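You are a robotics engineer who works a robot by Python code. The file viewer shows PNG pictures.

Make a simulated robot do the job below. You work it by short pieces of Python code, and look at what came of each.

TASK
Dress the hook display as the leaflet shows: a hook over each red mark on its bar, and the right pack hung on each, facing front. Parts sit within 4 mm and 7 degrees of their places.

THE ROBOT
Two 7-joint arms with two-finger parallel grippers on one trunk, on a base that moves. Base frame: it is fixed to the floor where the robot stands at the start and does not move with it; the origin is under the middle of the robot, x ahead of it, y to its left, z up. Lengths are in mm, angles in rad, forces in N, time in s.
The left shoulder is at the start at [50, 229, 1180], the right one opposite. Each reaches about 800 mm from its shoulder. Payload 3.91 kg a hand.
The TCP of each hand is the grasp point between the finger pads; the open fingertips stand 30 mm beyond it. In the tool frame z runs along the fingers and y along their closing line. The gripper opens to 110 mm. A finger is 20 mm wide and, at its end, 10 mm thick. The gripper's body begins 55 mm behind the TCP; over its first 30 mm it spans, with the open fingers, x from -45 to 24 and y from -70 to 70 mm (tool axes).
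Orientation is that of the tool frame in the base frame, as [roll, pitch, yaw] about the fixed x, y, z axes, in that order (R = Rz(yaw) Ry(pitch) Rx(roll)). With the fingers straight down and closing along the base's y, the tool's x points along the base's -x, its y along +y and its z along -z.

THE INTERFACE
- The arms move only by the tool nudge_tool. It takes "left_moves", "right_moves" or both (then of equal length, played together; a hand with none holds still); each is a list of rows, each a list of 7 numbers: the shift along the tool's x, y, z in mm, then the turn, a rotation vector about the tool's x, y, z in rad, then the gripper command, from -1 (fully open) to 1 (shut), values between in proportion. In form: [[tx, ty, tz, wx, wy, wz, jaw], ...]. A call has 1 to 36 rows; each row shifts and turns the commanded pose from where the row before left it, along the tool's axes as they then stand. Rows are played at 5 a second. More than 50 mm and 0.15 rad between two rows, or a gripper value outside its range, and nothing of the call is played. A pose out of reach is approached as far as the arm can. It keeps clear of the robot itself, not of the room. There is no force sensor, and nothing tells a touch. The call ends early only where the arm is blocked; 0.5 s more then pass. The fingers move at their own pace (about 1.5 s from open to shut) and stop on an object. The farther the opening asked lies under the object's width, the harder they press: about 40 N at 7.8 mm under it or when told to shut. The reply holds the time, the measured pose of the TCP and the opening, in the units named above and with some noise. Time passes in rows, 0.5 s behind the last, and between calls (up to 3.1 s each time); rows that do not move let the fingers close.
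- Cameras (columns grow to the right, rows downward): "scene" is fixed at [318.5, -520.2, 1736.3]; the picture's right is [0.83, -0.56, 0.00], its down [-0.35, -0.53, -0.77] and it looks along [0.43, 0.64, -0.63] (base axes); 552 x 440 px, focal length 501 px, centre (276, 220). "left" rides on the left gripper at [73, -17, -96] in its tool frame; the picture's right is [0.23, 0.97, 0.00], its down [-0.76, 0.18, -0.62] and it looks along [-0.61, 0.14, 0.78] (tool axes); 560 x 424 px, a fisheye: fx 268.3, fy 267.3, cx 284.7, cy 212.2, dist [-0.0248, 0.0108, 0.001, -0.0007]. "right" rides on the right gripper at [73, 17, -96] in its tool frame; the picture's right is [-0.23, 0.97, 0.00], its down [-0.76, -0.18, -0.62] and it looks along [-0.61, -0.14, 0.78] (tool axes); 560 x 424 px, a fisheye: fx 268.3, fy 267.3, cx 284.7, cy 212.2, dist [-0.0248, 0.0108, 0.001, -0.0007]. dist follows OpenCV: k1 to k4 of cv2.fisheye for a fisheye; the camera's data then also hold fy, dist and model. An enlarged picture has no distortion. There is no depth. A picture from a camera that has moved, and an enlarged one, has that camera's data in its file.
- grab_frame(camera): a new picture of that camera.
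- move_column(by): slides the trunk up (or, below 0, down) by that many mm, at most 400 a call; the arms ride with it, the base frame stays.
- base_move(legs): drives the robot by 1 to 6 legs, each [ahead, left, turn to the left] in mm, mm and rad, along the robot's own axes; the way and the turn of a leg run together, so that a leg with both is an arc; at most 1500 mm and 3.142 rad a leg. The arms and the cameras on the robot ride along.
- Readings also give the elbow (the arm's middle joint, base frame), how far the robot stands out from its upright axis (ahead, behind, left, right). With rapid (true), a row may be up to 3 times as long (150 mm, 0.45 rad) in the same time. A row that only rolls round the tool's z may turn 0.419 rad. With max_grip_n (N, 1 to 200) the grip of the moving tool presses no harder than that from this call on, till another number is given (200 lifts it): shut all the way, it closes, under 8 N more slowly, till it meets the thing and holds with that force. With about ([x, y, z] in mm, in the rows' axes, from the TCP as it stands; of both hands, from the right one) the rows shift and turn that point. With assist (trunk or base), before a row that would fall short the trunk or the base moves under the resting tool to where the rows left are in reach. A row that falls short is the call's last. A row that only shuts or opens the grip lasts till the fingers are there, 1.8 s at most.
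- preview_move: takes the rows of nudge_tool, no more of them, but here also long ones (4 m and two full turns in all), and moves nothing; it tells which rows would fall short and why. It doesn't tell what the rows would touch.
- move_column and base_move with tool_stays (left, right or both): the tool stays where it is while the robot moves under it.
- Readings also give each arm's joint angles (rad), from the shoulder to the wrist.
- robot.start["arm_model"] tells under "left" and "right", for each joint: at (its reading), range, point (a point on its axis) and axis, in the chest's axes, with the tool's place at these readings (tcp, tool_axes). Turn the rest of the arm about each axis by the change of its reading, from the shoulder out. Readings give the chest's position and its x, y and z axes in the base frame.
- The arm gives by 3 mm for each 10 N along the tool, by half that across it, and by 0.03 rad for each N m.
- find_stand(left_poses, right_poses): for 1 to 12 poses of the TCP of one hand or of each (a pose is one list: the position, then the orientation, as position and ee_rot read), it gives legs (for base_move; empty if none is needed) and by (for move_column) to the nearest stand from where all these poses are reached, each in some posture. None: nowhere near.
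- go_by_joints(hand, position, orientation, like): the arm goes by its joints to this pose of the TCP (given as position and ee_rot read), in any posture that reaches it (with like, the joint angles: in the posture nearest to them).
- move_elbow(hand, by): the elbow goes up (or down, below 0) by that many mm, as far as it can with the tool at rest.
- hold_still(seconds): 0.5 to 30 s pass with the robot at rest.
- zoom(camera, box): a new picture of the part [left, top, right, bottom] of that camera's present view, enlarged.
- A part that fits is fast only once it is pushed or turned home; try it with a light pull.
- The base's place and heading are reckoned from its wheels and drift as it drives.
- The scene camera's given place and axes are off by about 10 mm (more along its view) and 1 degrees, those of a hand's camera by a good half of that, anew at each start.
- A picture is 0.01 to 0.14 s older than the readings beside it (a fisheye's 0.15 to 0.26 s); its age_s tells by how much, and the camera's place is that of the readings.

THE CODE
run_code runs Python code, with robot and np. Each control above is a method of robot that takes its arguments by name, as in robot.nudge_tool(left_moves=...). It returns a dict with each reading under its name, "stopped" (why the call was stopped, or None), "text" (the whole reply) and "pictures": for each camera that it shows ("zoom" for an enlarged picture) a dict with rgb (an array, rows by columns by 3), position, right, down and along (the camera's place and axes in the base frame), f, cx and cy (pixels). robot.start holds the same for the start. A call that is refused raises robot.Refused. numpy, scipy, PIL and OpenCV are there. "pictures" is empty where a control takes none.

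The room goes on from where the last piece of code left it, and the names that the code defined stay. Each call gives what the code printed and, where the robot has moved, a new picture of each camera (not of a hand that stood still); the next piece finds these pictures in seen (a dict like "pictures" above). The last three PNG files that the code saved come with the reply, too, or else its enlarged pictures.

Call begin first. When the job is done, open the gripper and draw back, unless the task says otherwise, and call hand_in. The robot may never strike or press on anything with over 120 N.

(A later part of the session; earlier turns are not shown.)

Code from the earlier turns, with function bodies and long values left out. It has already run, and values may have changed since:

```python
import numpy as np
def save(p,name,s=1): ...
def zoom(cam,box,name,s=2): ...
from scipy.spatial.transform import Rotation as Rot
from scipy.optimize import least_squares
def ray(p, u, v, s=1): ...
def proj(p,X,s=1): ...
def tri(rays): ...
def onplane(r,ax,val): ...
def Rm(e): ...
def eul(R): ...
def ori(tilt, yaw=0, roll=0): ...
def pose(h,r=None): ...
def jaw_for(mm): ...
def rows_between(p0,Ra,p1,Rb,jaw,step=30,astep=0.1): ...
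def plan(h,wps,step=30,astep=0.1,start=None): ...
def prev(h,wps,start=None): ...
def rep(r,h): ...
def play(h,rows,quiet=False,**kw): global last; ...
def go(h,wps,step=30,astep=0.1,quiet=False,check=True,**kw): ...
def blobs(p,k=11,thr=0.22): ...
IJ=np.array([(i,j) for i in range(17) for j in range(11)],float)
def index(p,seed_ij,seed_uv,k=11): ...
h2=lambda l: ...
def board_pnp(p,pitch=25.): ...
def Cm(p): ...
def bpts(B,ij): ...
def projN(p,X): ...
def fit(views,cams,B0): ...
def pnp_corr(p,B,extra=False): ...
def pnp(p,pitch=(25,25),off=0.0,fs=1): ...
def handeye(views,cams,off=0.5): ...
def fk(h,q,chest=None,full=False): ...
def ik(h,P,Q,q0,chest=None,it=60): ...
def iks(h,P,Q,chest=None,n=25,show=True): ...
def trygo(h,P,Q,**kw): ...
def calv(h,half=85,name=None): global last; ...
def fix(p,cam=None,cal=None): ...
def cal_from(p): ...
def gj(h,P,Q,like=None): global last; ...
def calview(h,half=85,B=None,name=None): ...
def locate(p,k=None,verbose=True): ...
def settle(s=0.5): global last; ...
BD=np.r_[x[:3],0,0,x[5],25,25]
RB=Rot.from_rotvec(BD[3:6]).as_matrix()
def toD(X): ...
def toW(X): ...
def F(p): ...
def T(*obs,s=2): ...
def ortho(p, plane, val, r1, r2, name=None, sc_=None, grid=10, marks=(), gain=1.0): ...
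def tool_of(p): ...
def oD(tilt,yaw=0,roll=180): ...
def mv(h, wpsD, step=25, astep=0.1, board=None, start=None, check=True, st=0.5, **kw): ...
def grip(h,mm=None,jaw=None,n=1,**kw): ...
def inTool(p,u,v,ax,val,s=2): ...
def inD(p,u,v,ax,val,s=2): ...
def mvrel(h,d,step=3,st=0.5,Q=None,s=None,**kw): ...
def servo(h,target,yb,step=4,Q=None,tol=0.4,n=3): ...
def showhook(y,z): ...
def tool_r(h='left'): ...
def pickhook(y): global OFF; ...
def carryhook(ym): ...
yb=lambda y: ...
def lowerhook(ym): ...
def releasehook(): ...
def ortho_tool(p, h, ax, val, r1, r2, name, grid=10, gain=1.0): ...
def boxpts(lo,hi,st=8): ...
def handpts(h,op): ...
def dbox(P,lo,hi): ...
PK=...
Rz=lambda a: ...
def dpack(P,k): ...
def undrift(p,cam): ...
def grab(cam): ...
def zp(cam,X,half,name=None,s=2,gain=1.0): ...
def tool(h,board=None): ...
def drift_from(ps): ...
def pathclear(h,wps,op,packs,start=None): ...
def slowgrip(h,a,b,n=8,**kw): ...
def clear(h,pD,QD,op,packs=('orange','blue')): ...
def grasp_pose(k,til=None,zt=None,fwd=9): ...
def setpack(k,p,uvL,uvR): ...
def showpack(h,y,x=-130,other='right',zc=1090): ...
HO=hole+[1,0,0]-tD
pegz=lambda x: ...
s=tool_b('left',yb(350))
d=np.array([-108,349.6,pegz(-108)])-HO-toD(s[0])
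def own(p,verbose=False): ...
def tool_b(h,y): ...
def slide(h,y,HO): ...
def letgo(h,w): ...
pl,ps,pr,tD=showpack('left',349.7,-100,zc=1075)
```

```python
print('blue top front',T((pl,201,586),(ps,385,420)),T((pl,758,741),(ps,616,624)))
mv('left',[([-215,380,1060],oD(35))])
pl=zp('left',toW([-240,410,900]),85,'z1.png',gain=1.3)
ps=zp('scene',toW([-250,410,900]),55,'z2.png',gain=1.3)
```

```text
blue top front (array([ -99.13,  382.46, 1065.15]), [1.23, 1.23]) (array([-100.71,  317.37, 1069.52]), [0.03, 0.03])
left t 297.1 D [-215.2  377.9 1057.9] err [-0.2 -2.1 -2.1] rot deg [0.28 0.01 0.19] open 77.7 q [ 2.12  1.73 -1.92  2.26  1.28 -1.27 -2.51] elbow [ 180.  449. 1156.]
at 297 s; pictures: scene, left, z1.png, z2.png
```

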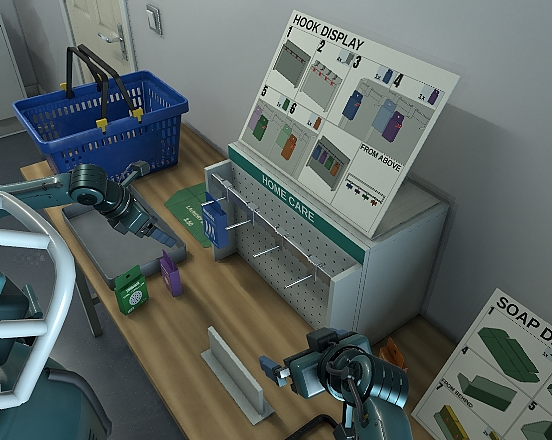

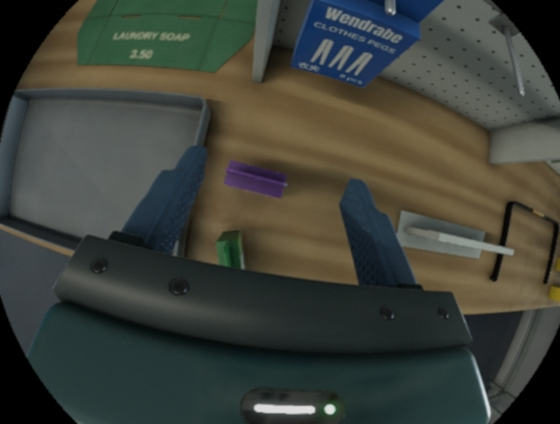

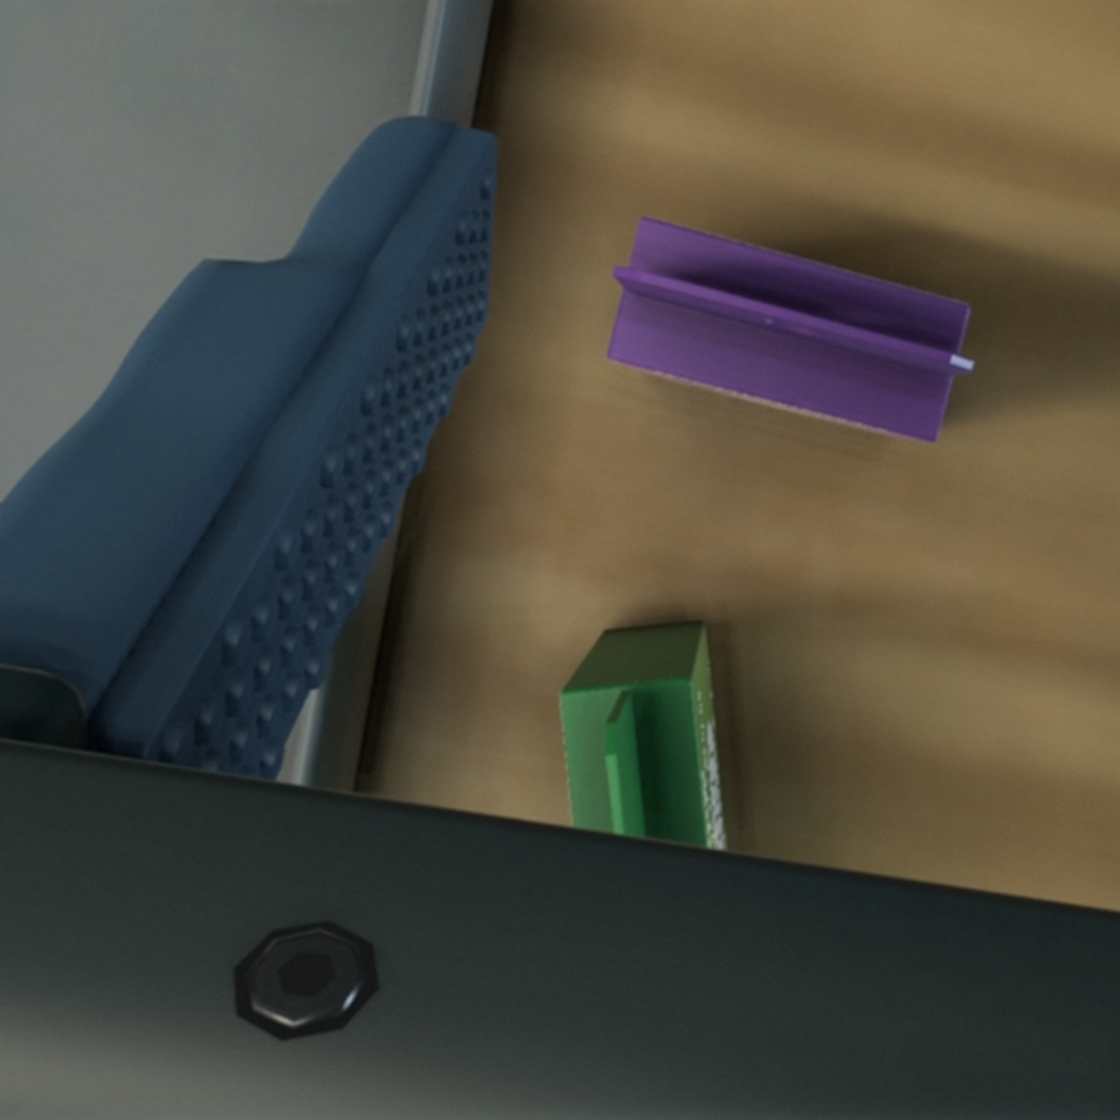

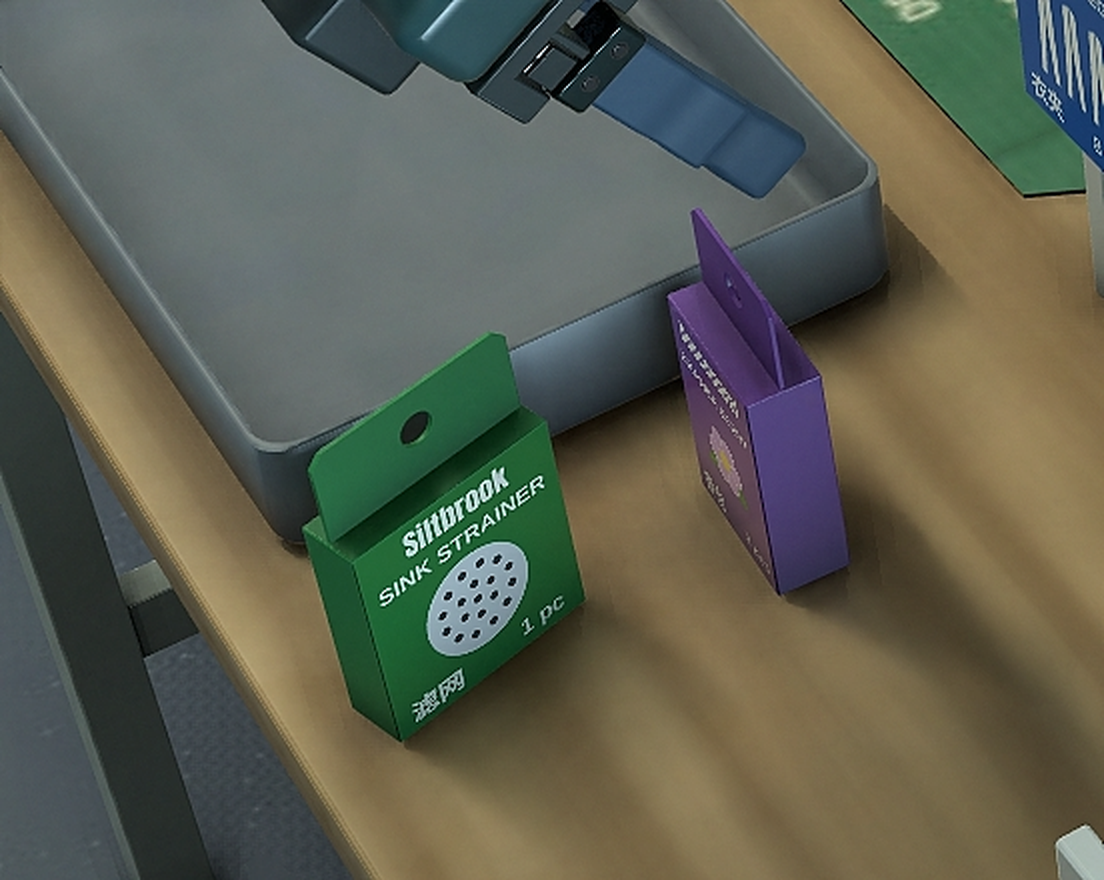

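```python
b1=inD(ps,600,416,2,850);print('tray base',b1,inD(pl,484,60,2,850),'rim',inD(ps,600,310,1,b1[1]))
for nm,l_,s_ in [('FL',(609,357),(668,295)),('FR',(935,441),(747,407)),('BR',(971,305),(820,376))]: print('purple',nm,T((pl,*l_),(ps,*s_)),inD(pl,*l_,2,930))
print('green far front',T((pl,693,678),(ps,546,420)))
print('green scene',inD(ps,401,741,2,850),inD(ps,584,601,2,850),inD(ps,353,707,2,850),'purple',inD(ps,781,595,2,850),inD(ps,849,564,2,850))
setpack('purple',pl,(609,357),(935,441))
_clear2=clear
HUNG={350:('blue')}
def clear(h,pD,QD,op,packs=('orange','blue')):
    out=_clear2(h,pD,QD,op,packs);b,f=handpts(h,op);P=np.vstack([b,f])@QD.T+pD
    out['tray']=round(float(dbox(P,[-335,448,850],[-135,740,892]).min()))
    out['hung']=round(float(min(np.minimum(dbox(P,[-87-PK[k]['t']/2,y-PK[k]['w']/2,1070-PK[k]['h']],[-87+PK[k]['t']/2,y+PK[k]['w']/2,1070]),dbox(P,[-89,y-PK[k]['w']/2,1070],[-85,y+PK[k]['w']/2,1103])).min() for y,k in HUNG.items())))
    return out
o=PK['purple']
for til in (10,15,20,25,30):
    for roll in (0,180):
        Q=ori(til,o['yaw'],roll);tip=np.r_[o['c'],0]+Rz(o['yaw'])[:,0]*6+[0,0,850+o['h']-26];p=tip-Q[:,2]*30
        ph=p-np.r_[o['c'],850+o['h']]+[-87,250,1070]
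        c1=clear('left',p,Q,74,('purple','green'));c2=clear('left',ph,ori(til,0,roll),68,())
        print(til,roll,p.round(),{k:c1[k] for k in ('purple','green','tray','hung','pegs')},'| hang',{k:c2[k] for k in ('plinth','pegs','hung')})
```

```text
tray base [-219.36  462.46  850.  ] [-149.02  459.83  850.  ] rim [-212.64  462.46  892.  ]
purple FL (array([-206.45,  415.83,  930.71]), [0.47, 0.47]) [-206.    415.74  930.  ]
purple FR (array([-209.04,  361.26,  929.84]), [0.25, 0.25]) [-208.81  361.2   930.  ]
purple BR (array([-186.04,  359.92,  930.14]), [0.51, 0.51]) [-185.53  359.77  930.  ]
green far front (array([-256.24,  393.15,  926.53]), [0.82, 0.82])
green scene [-323.25  375.76  850.  ] [-257.26  394.25  850.  ] [-329.27  395.9   850.  ] purple [-208.74  361.82  850.  ] [-186.35  360.97  850.  ]
purple width 54.61549718687514 yaw -2.9544545946511 centre [-195.67  387.86  930.  ] was [-196.5, 388.4] -2.9
10 0 [-195.  388.  934.] {'purple': 9, 'green': 43, 'tray': 17, 'hung': 60, 'pegs': 70} | hang {'plinth': 52, 'pegs': 10, 'hung': 18}
10 180 [-195.  388.  934.] {'purple': 9, 'green': 26, 'tray': 17, 'hung': 16, 'pegs': 34} | hang {'plinth': 15, 'pegs': 15, 'hung': 18}
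15 0 [-197.  388.  933.] {'purple': 9, 'green': 35, 'tray': 16, 'hung': 68, 'pegs': 79} | hang {'plinth': 60, 'pegs': 13, 'hung': 17}
15 180 [-197.  388.  933.] {'purple': 9, 'green': 19, 'tray': 16, 'hung': 28, 'pegs': 38} | hang {'plinth': 27, 'pegs': 22, 'hung': 17}
20 0 [-200.  388.  932.] {'purple': 9, 'green': 27, 'tray': 16, 'hung': 76, 'pegs': 88} | hang {'plinth': 68, 'pegs': 17, 'hung': 17}
20 180 [-200.  388.  932.] {'purple': 9, 'green': 12, 'tray': 16, 'hung': 41, 'pegs': 47} | hang {'plinth': 40, 'pegs': 22, 'hung': 17}
25 0 [-202.  388.  931.] {'purple': 9, 'green': 19, 'tray': 15, 'hung': 85, 'pegs': 98} | hang {'plinth': 72, 'pegs': 21, 'hung': 17}
25 180 [-202.  388.  931.] {'purple': 9, 'green': 5, 'tray': 15, 'hung': 54, 'pegs': 56} | hang {'plinth': 53, 'pegs': 21, 'hung': 17}
30 0 [-205.  388.  930.] {'purple': 9, 'green': 10, 'tray': 15, 'hung': 93, 'pegs': 109} | hang {'plinth': 72, 'pegs': 20, 'hung': 17}
30 180 [-205.  388.  930.] {'purple': 9, 'green': -1, 'tray': 15, 'hung': 67, 'pegs': 66} | hang {'plinth': 66, 'pegs': 20, 'hung': 17}
at 297 s; pictures: none, as the robot has not moved
```

```python
def gpose(k,til,roll,fwd=6,dep=26,dyaw=0):
    o=PK[k];Q=ori(til,o['yaw']+dyaw,roll);tip=np.r_[o['c'],0]+Rz(o['yaw'])[:,0]*fwd+[0,0,850+o['h']-dep]
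    return tip-Q[:,2]*30,RB@Q
PK['purple']['w']=55
pG,QG=gpose('purple',24,0)
wp=[([-230,388,1080],oD(28,0,120)),([-230,388,1080],oD(24,0,60)),([-225,388,1060],QG),(pG+[-12,0,62],QG)]
assert pathclear('left',wp,78,('purple','green'))>10
mv('left',wp)
pl=zp('left',toW([-200,388,925]),75,'z1.png',gain=1.3)
ps=zp('scene',toW([-230,400,940]),55,'z2.png',gain=1.3)
```

```text
clearance {'plinth': 172, 'soap': 574, 'wall': 404, 'table': 112, 'purple': 14, 'green': 55, 'rack': 169, 'pegs': 58, 'tray': 71, 'hung': 72}
left t 305.2 D [-213.2  390.1  997.6] err [0.7 1.9 4.1] rot deg [ 0.08 -0.13  0.07] open 77.7 q [ 1.84  1.66 -1.82  2.13  1.36 -1.22  0.51] elbow [ 199.  450. 1165.]
at 305 s; pictures: scene, left, z1.png, z2.png
```

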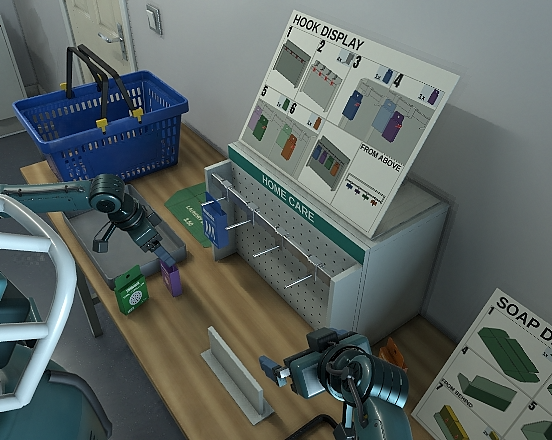

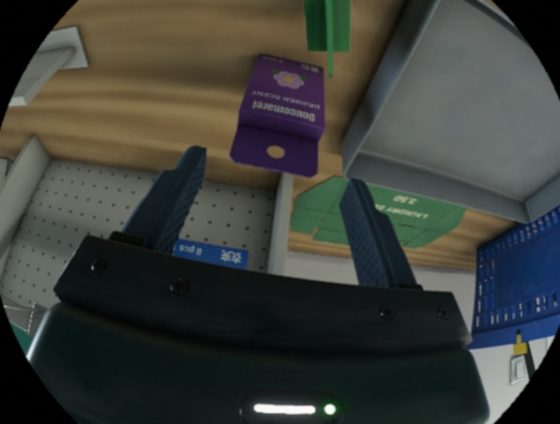

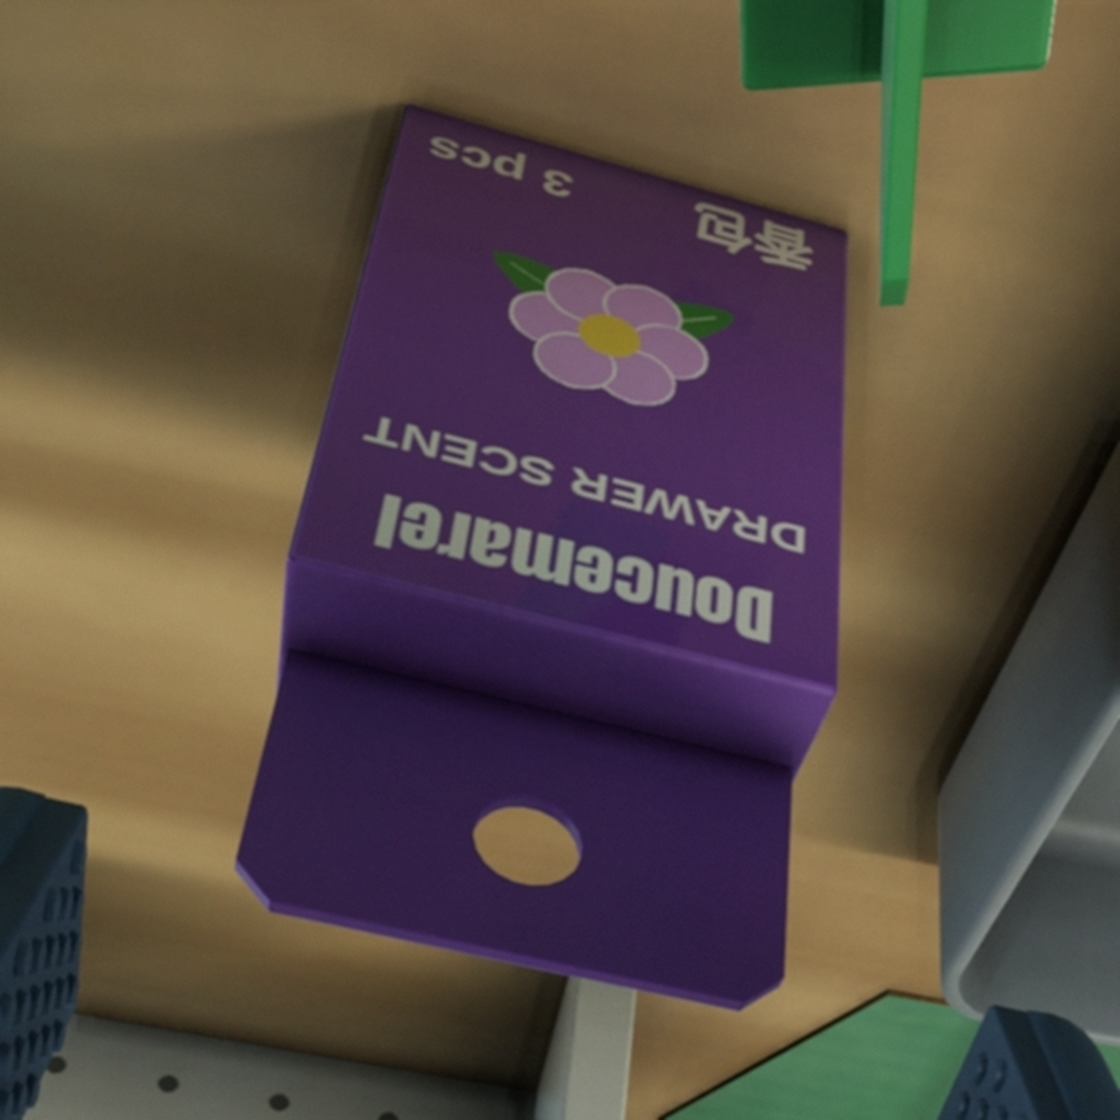

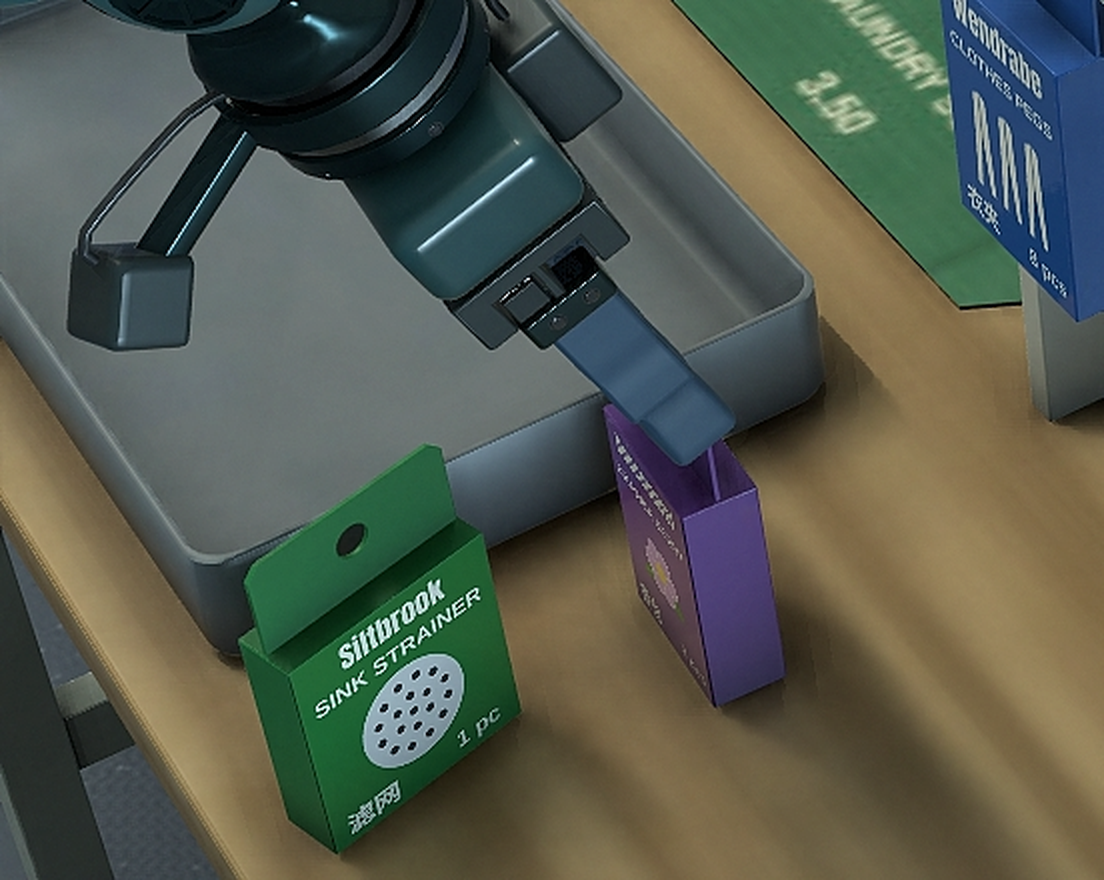

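```python
setpack('purple',pl,(836,692),(289,556))
pG,QG=gpose('purple',24,0)
wp=[(pG+[-3,0,25],QG),(pG,QG)]
assert pathclear('left',wp,78,('purple','green'))>6
mv('left',wp[:1],step=10);mv('left',wp[1:],step=6)
pl=zp('left',toW([-200,388,920]),110,'z1.png',gain=1.3)
ps=zp('scene',toW([-230,400,940]),55,'z2.png',gain=1.3)
```

```text
purple width 55.415591107307506 yaw -3.0369910458797653 centre [-195.42  386.9   930.  ] was [-195.67  387.86] -2.9544545946511
clearance {'plinth': 178, 'soap': 557, 'wall': 410, 'table': 50, 'purple': 11, 'green': 21, 'rack': 160, 'pegs': 80, 'tray': 14, 'hung': 83}
left t 307.0 D [-205.7  387.2  954.9] err [-1.1 -0.1 -1.5] rot deg [-0.25  0.06 -0.09] open 77.7 q [ 1.75  1.61 -1.92  2.09  1.26 -1.06  0.56] elbow [ 212.  448. 1173.]
left t 308.7 D [-200.6  385.4  932. ] err [ 1.1 -1.8  0.6] rot deg [ 0.03 -0.17 -0.05] open 77.7 q [ 1.7   1.58 -1.95  2.06  1.21 -0.99  0.6 ] elbow [ 219.  449. 1174.]
at 309 s; pictures: scene, left, z1.png, z2.png
```

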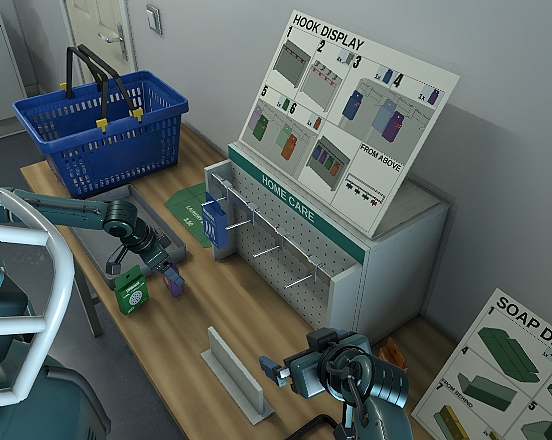

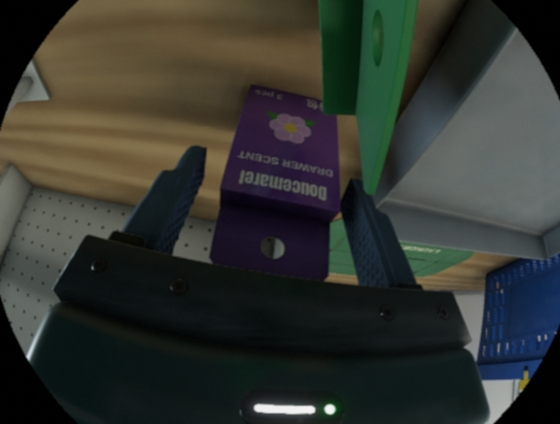

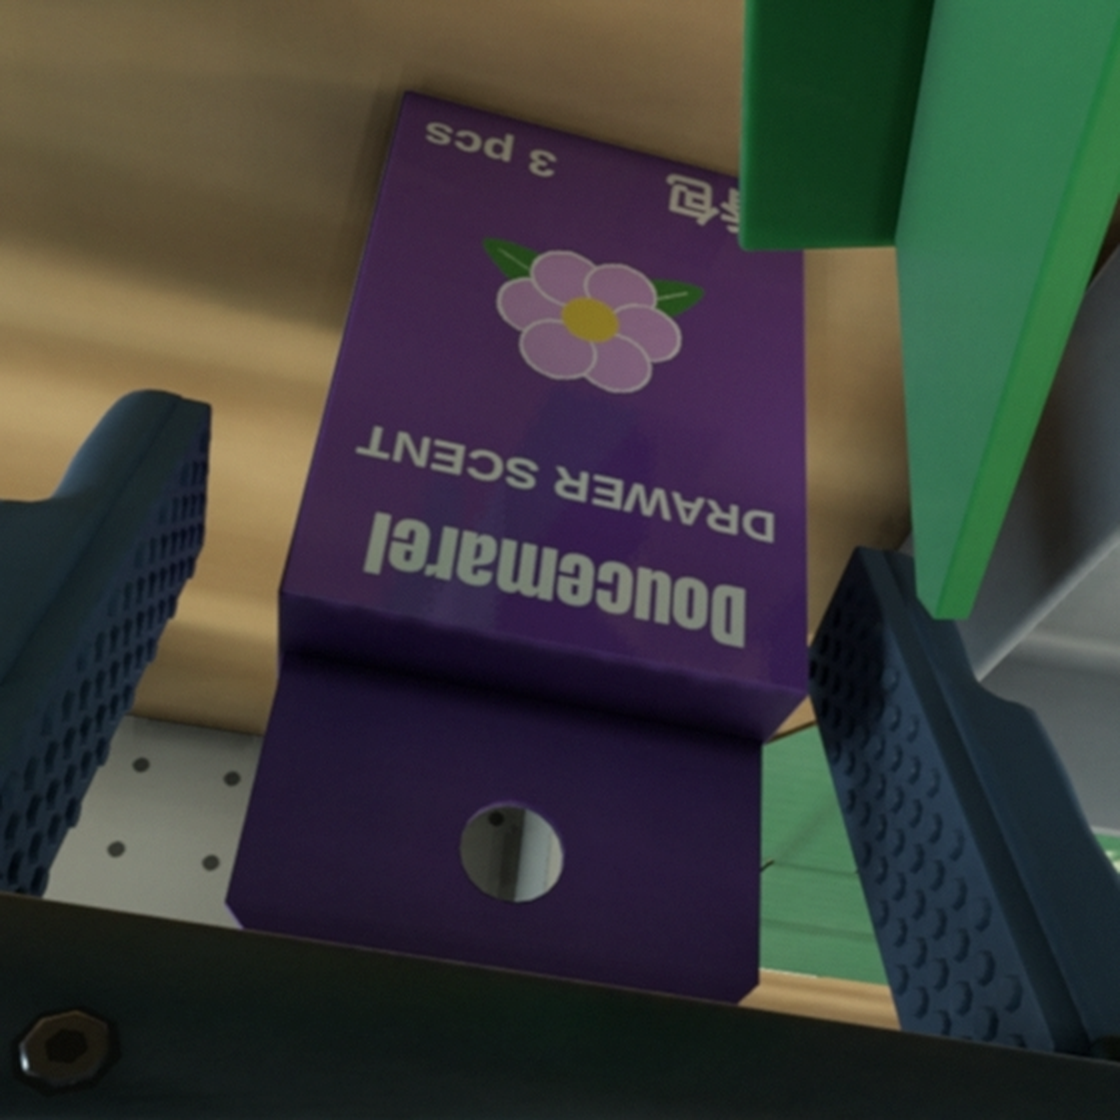

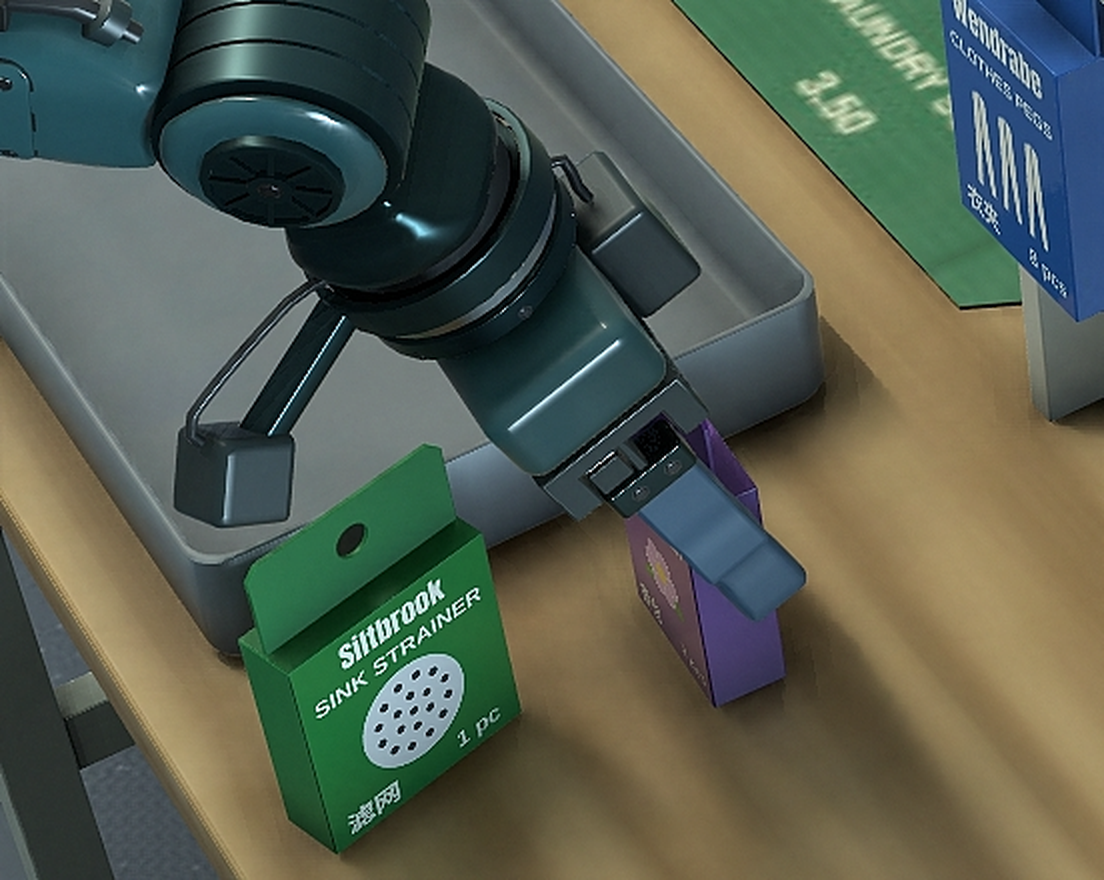

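```python
setpack('purple',pl,(808,693),(281,592))
pG,QG=gpose('purple',24,0);t=toD(tool_of(pl)[0]);d=pG-t;print(d)
if abs(d[1])>0.7: mvrel('left',[0,d[1],0])
slowgrip('left',78,48,8,max_grip_n=22);grip('left',jaw=1.0,n=2);settle()
g=toD(tool('left')[0]);print(g)
HO=np.r_[PK['purple']['c'],850+80+18.5]-g;HO[1]=0;print(HO)
mvrel('left',[0,0,25],step=5,st=0)
QHANG=oD(24,0,0)
wp=[(g+[-5,-15,60],QG),([-190,270,1050],QHANG),(np.array([-140,250,1094.2])-HO,QHANG)]
assert pathclear('left',wp,56,('green',))>10
mv('left',wp,step=20)
def showpack(h,y,x=-130,other='right',zc=1090,bz=950):
    pb=zp(h,toW([0,yb(y)-(40 if h=='left' else -40),bz]),95);own(pb);t,R=tool_of(pb);print('tool D',toD(t),'rot',np.degrees(Rot.from_matrix(R@QHANG.T).as_rotvec()))
    pl=zp(h,toW([x,y,zc-8]),70,'z1.png',gain=1.4);pl['own']=pb['own']
    ps=zp('scene',toW([x+10,y,zc]),28,'z2.png',gain=1.3)
    pr2=zp(other,toW([0,150 if other=='right' else 200,950]),45);own(pr2)
    pr=zp(other,toW([x+10,y,zc-10]),42);pr['own']=pr2['own'];ortho(pr,'y',y,(-175,-45),(1020,1135),'z3.png',grid=10,gain=1.3)
    return pl,ps,pr,toD(t)
pl,ps,pr,tD=showpack('left',250,-140)
```

```text
purple width 55.60043453338916 yaw -2.364344314563872 centre [-194.13  386.74  930.  ] was [-195.42  386.9 ] -3.0369910458797653
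[ 0.22  1.59 -0.61]
left opening 54.4 None
left opening 54.4 None
[-199.89  388.25  930.51]
[ 5.76  0.   17.99]
clearance {'plinth': 124, 'soap': 452, 'wall': 356, 'table': 75, 'green': 42, 'rack': 104, 'pegs': 31, 'tray': 39, 'hung': 38}
left t 317.6 D [-144.3  249.8 1076.4] err [ 1.4 -0.2  0.1] rot deg [-0.22  0.08  0.3 ] open 54.4 q [ 1.9   1.13 -1.73  2.02  1.42 -1.39  0.97] elbow [ 349.  415. 1230.]
tool D [-146.33  250.98 1077.26] rot [-0.13  0.09  0.33]
at 318 s; pictures: scene, left, z1.png, z2.png, z3.png
```

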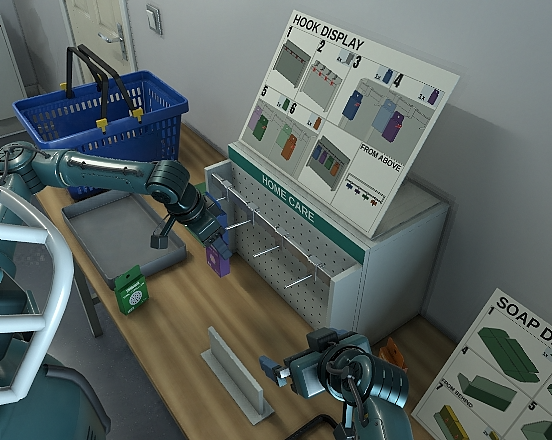

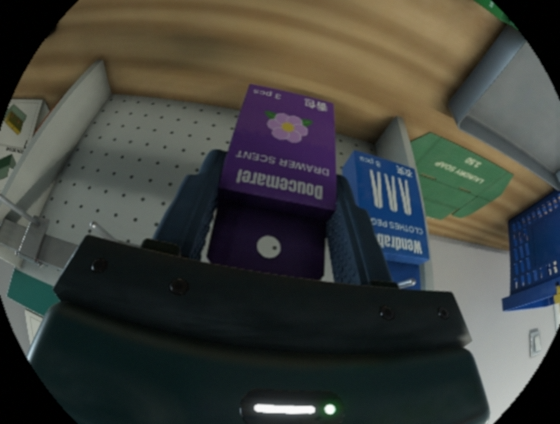

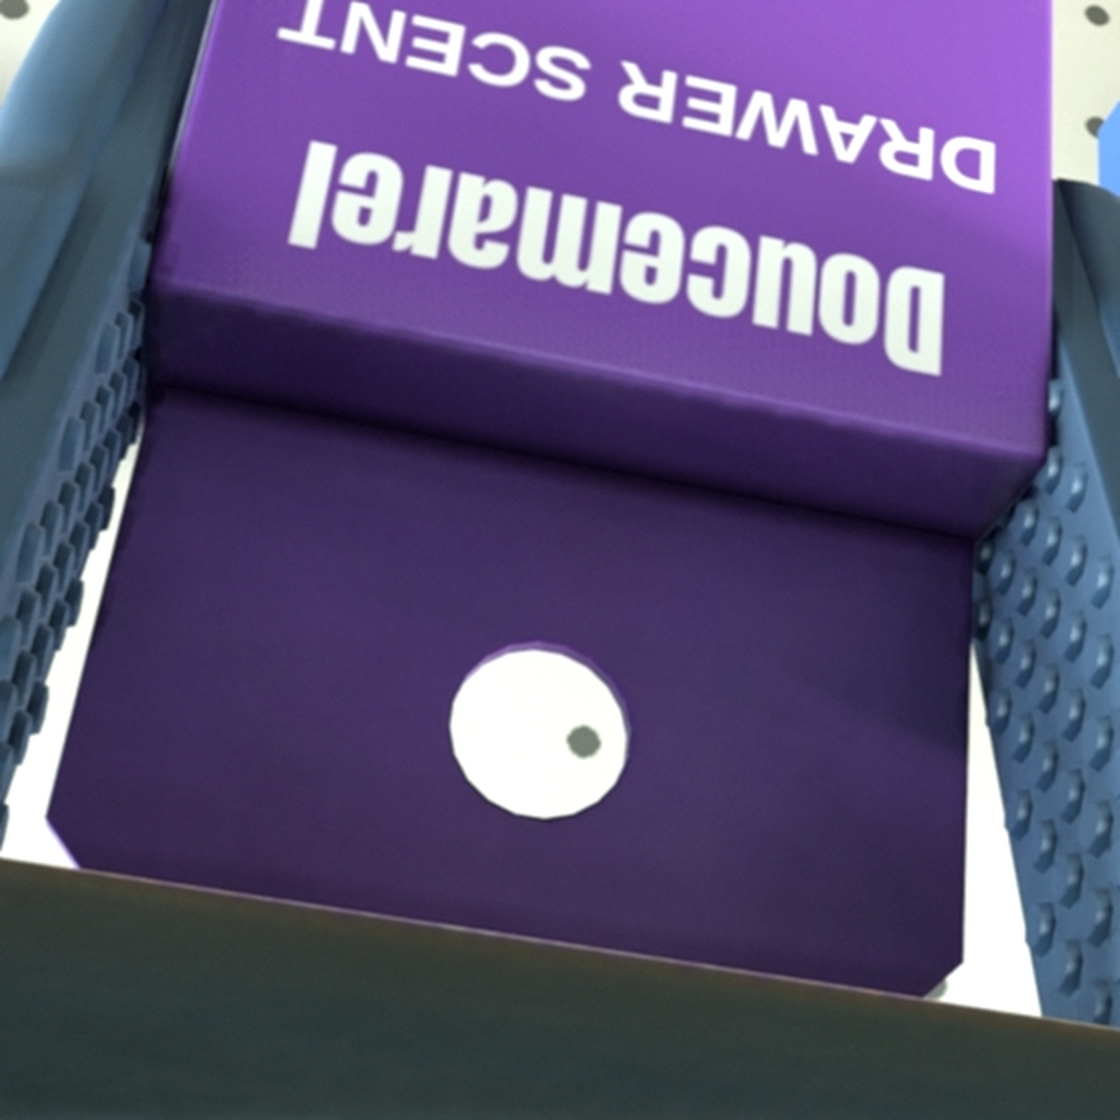

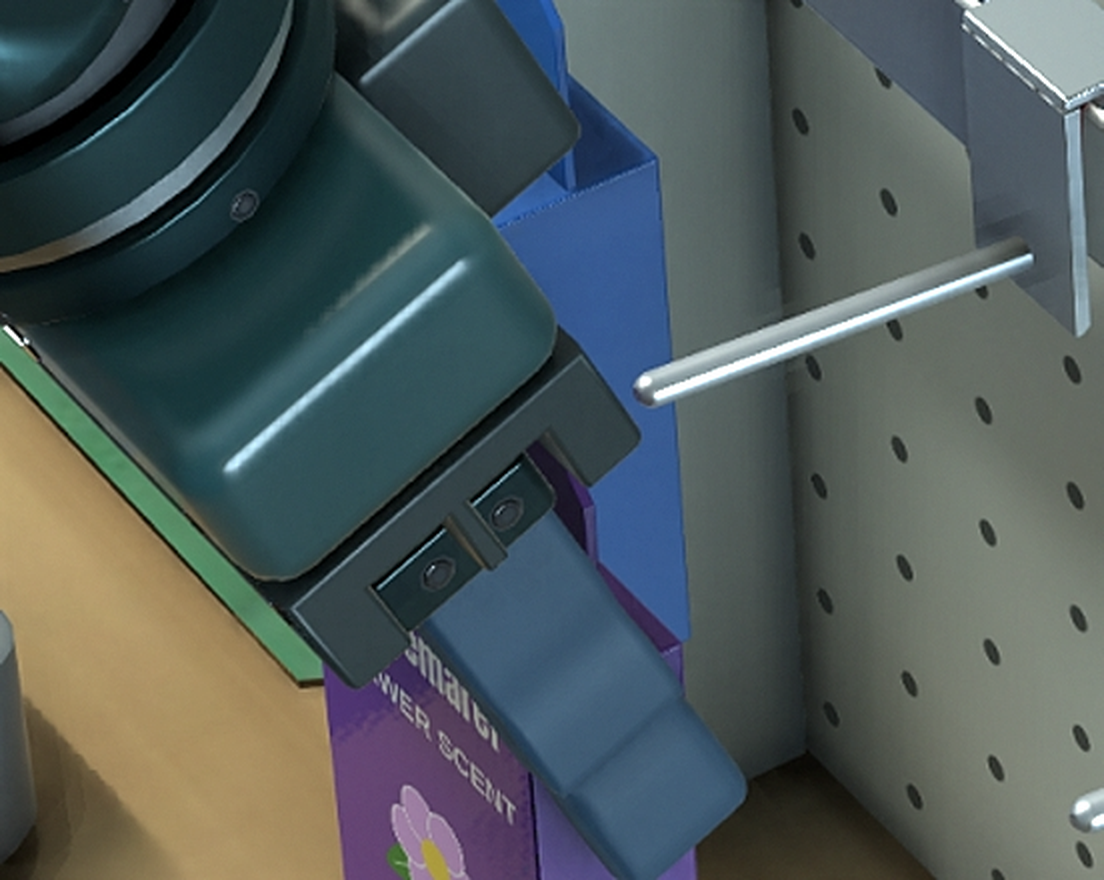

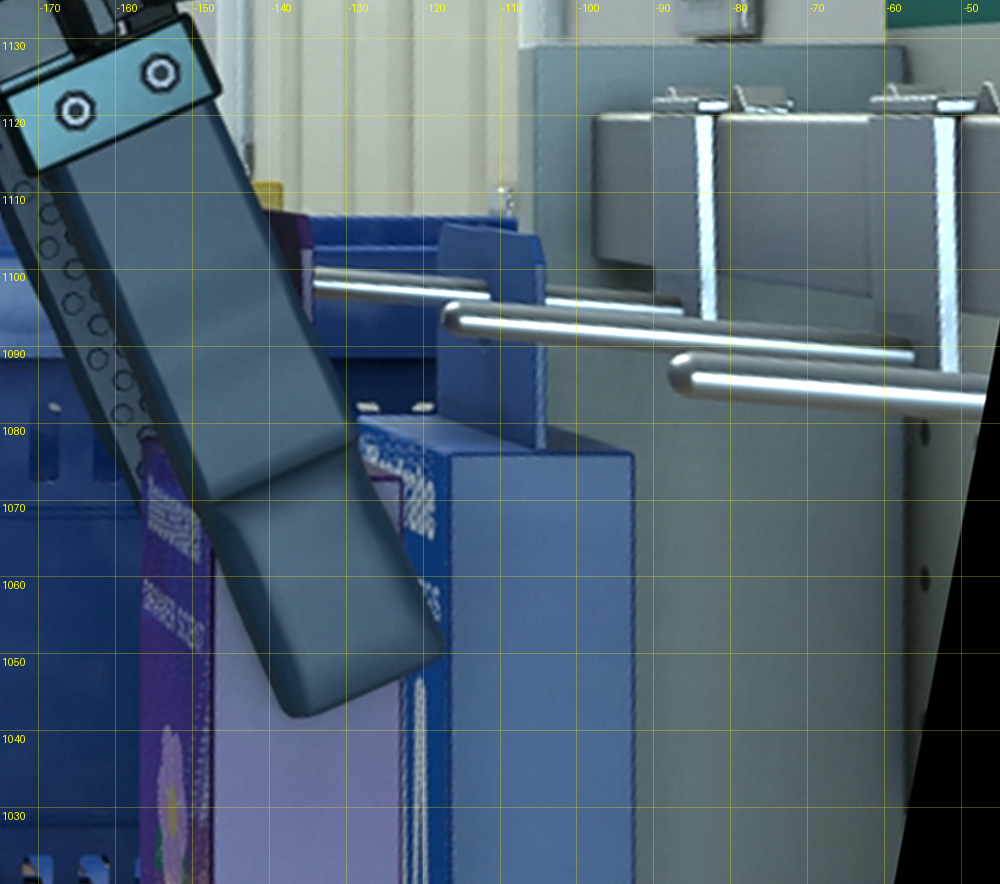

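```python
def reproj(p,xz,y0,y1):
    o=toD(F(p)['position']);X=np.array([xz[0],y0,xz[1]]);return o+(X-o)*(y1-o[1])/(y0-o[1])
a_=reproj(pr,(-147.3,1060),250,223.3);b_=reproj(pr,(-122.7,1073),250,223.3);xc=(a_[0]+b_[0])/2;print(a_,b_,xc)
hole=inD(pl,541,730,0,xc-1);print('hole',hole,'box top front',inD(pl,600,364,0,a_[0]))
HO=hole+[1,0,0]-tD;HO[2]=(HO[2]+b_[2]+18.5-tD[2])/2;print(HO)
print('tip',inD(ps,648,389,0,-115.9))
def tool_b(h,y):
    p=zp(h,toW([0,y-(40 if h=='left' else -40),950]),95);own(p);t,R=tool_of(p);print('  toolD',toD(t).round(2));return t,R
servo('left',np.array([-122,249.8,1094.0])-HO,yb(250),step=5,Q=QHANG,n=2)
pl,ps,pr,tD=showpack('left',250,-122)
```

```text
[-151.83  223.3  1063.48] [-128.63  223.3  1075.74] -140.22768783431064
hole [-141.23  250.79 1094.11] box top front [-151.83  250.03 1074.94]
[ 6.1  -0.19 16.91]
tip [-115.9   250.11 1094.1 ]
  toolD [-146.34  250.98 1077.26]
  toolD [-128.03  248.32 1077.16]
  toolD [-128.18  250.35 1077.01]
tool D [-128.19  250.35 1077.  ] rot [ 0.29 -0.1  -0.17]
at 321 s; pictures: scene, left, z1.png, z2.png, z3.png
```

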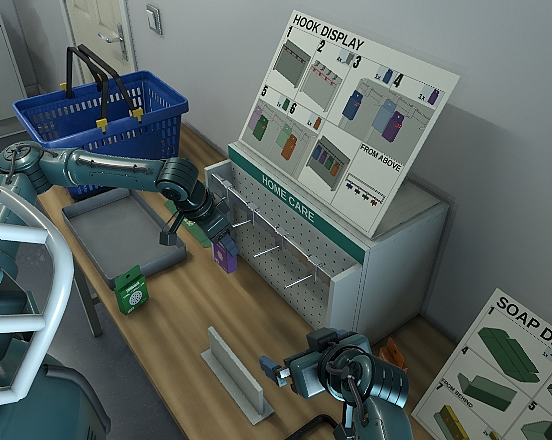

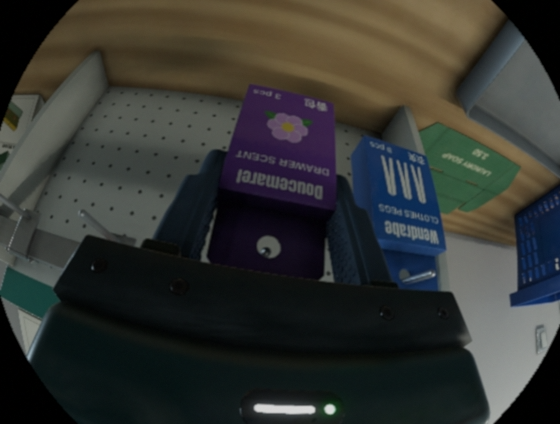

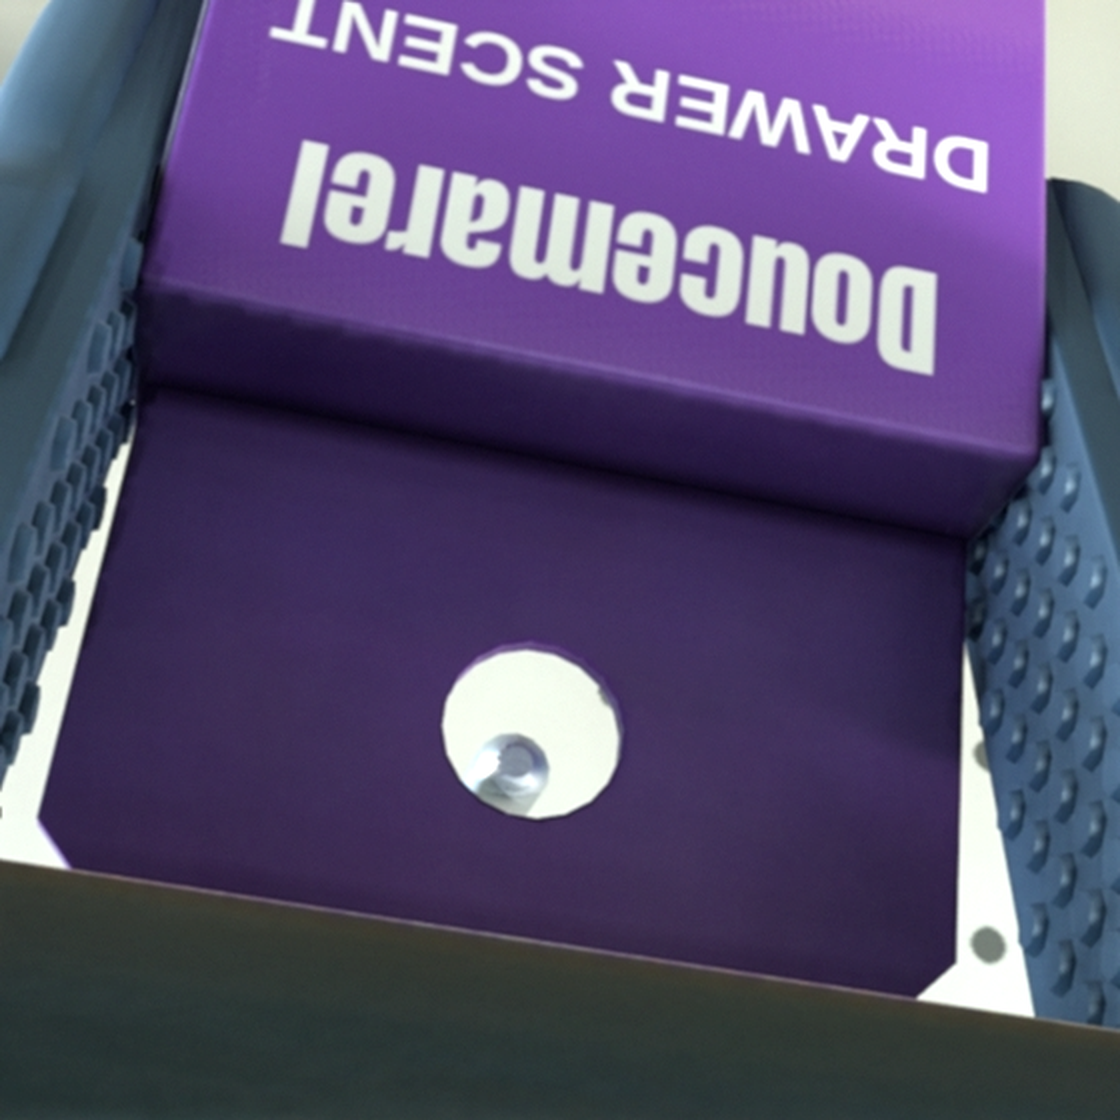

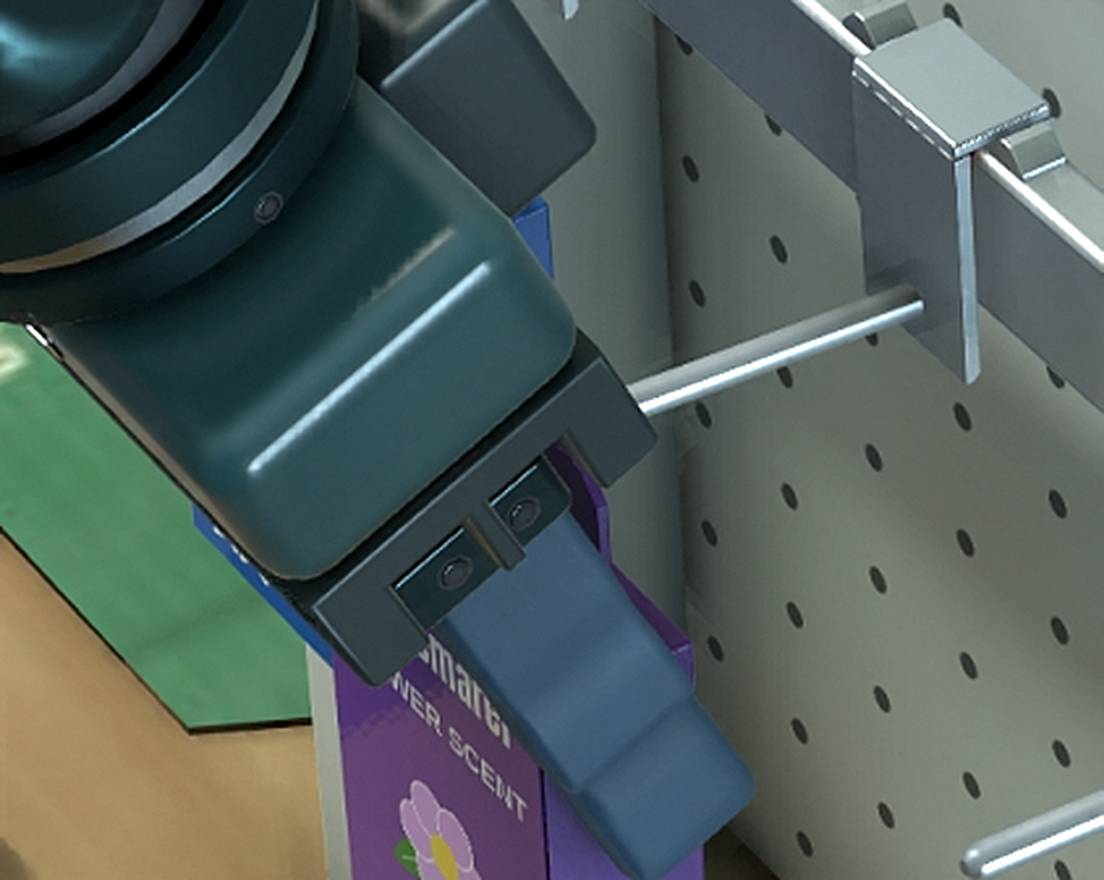

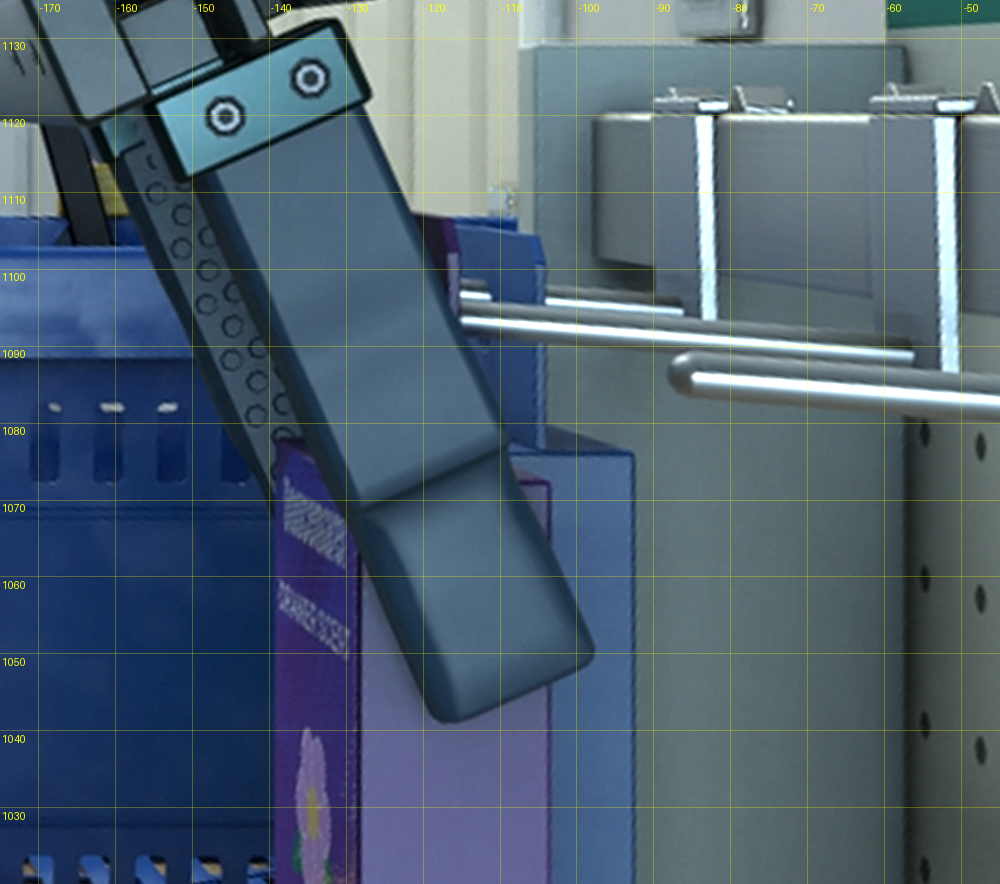

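```python
print('tip',inD(pl,513,768,0,-115.9),'hole',inD(pl,533,730,0,tD[0]+HO[0]-1))
def thread(h,y,HO):
    s=tool_b(h,yb(y));d=np.array([-108,y,pegz(-108)])-HO-toD(s[0]);print(d);assert np.abs(d[1:]).max()<2.5
    mvrel(h,d,step=2.5,s=s)
thread('left',249.9,HO)
zp('left',toW([-108,250,1086]),70,'z0.png',gain=1.2)
slide('left',249.9,HO)
pl,ps,pr,tD=showpack('left',250,-90);print('hole',tD+HO)
```

```text
tip [-115.9   249.95 1093.83] hole [-123.09  250.01 1093.86]
  toolD [-128.19  250.35 1077.01]
[14.09 -0.26 -0.43]
  toolD [-113.9   250.92 1076.2 ]
[20.79 -0.83 -1.76]
  toolD [ -94.28  249.84 1075.83]
[ 1.18  0.25 -3.39]
tool D [ -92.86  251.26 1071.87] rot [ 0.3  -0.11 -0.16]
hole [ -86.76  251.07 1088.78]
at 327 s; pictures: scene, left, z1.png, z2.png, z3.png
```

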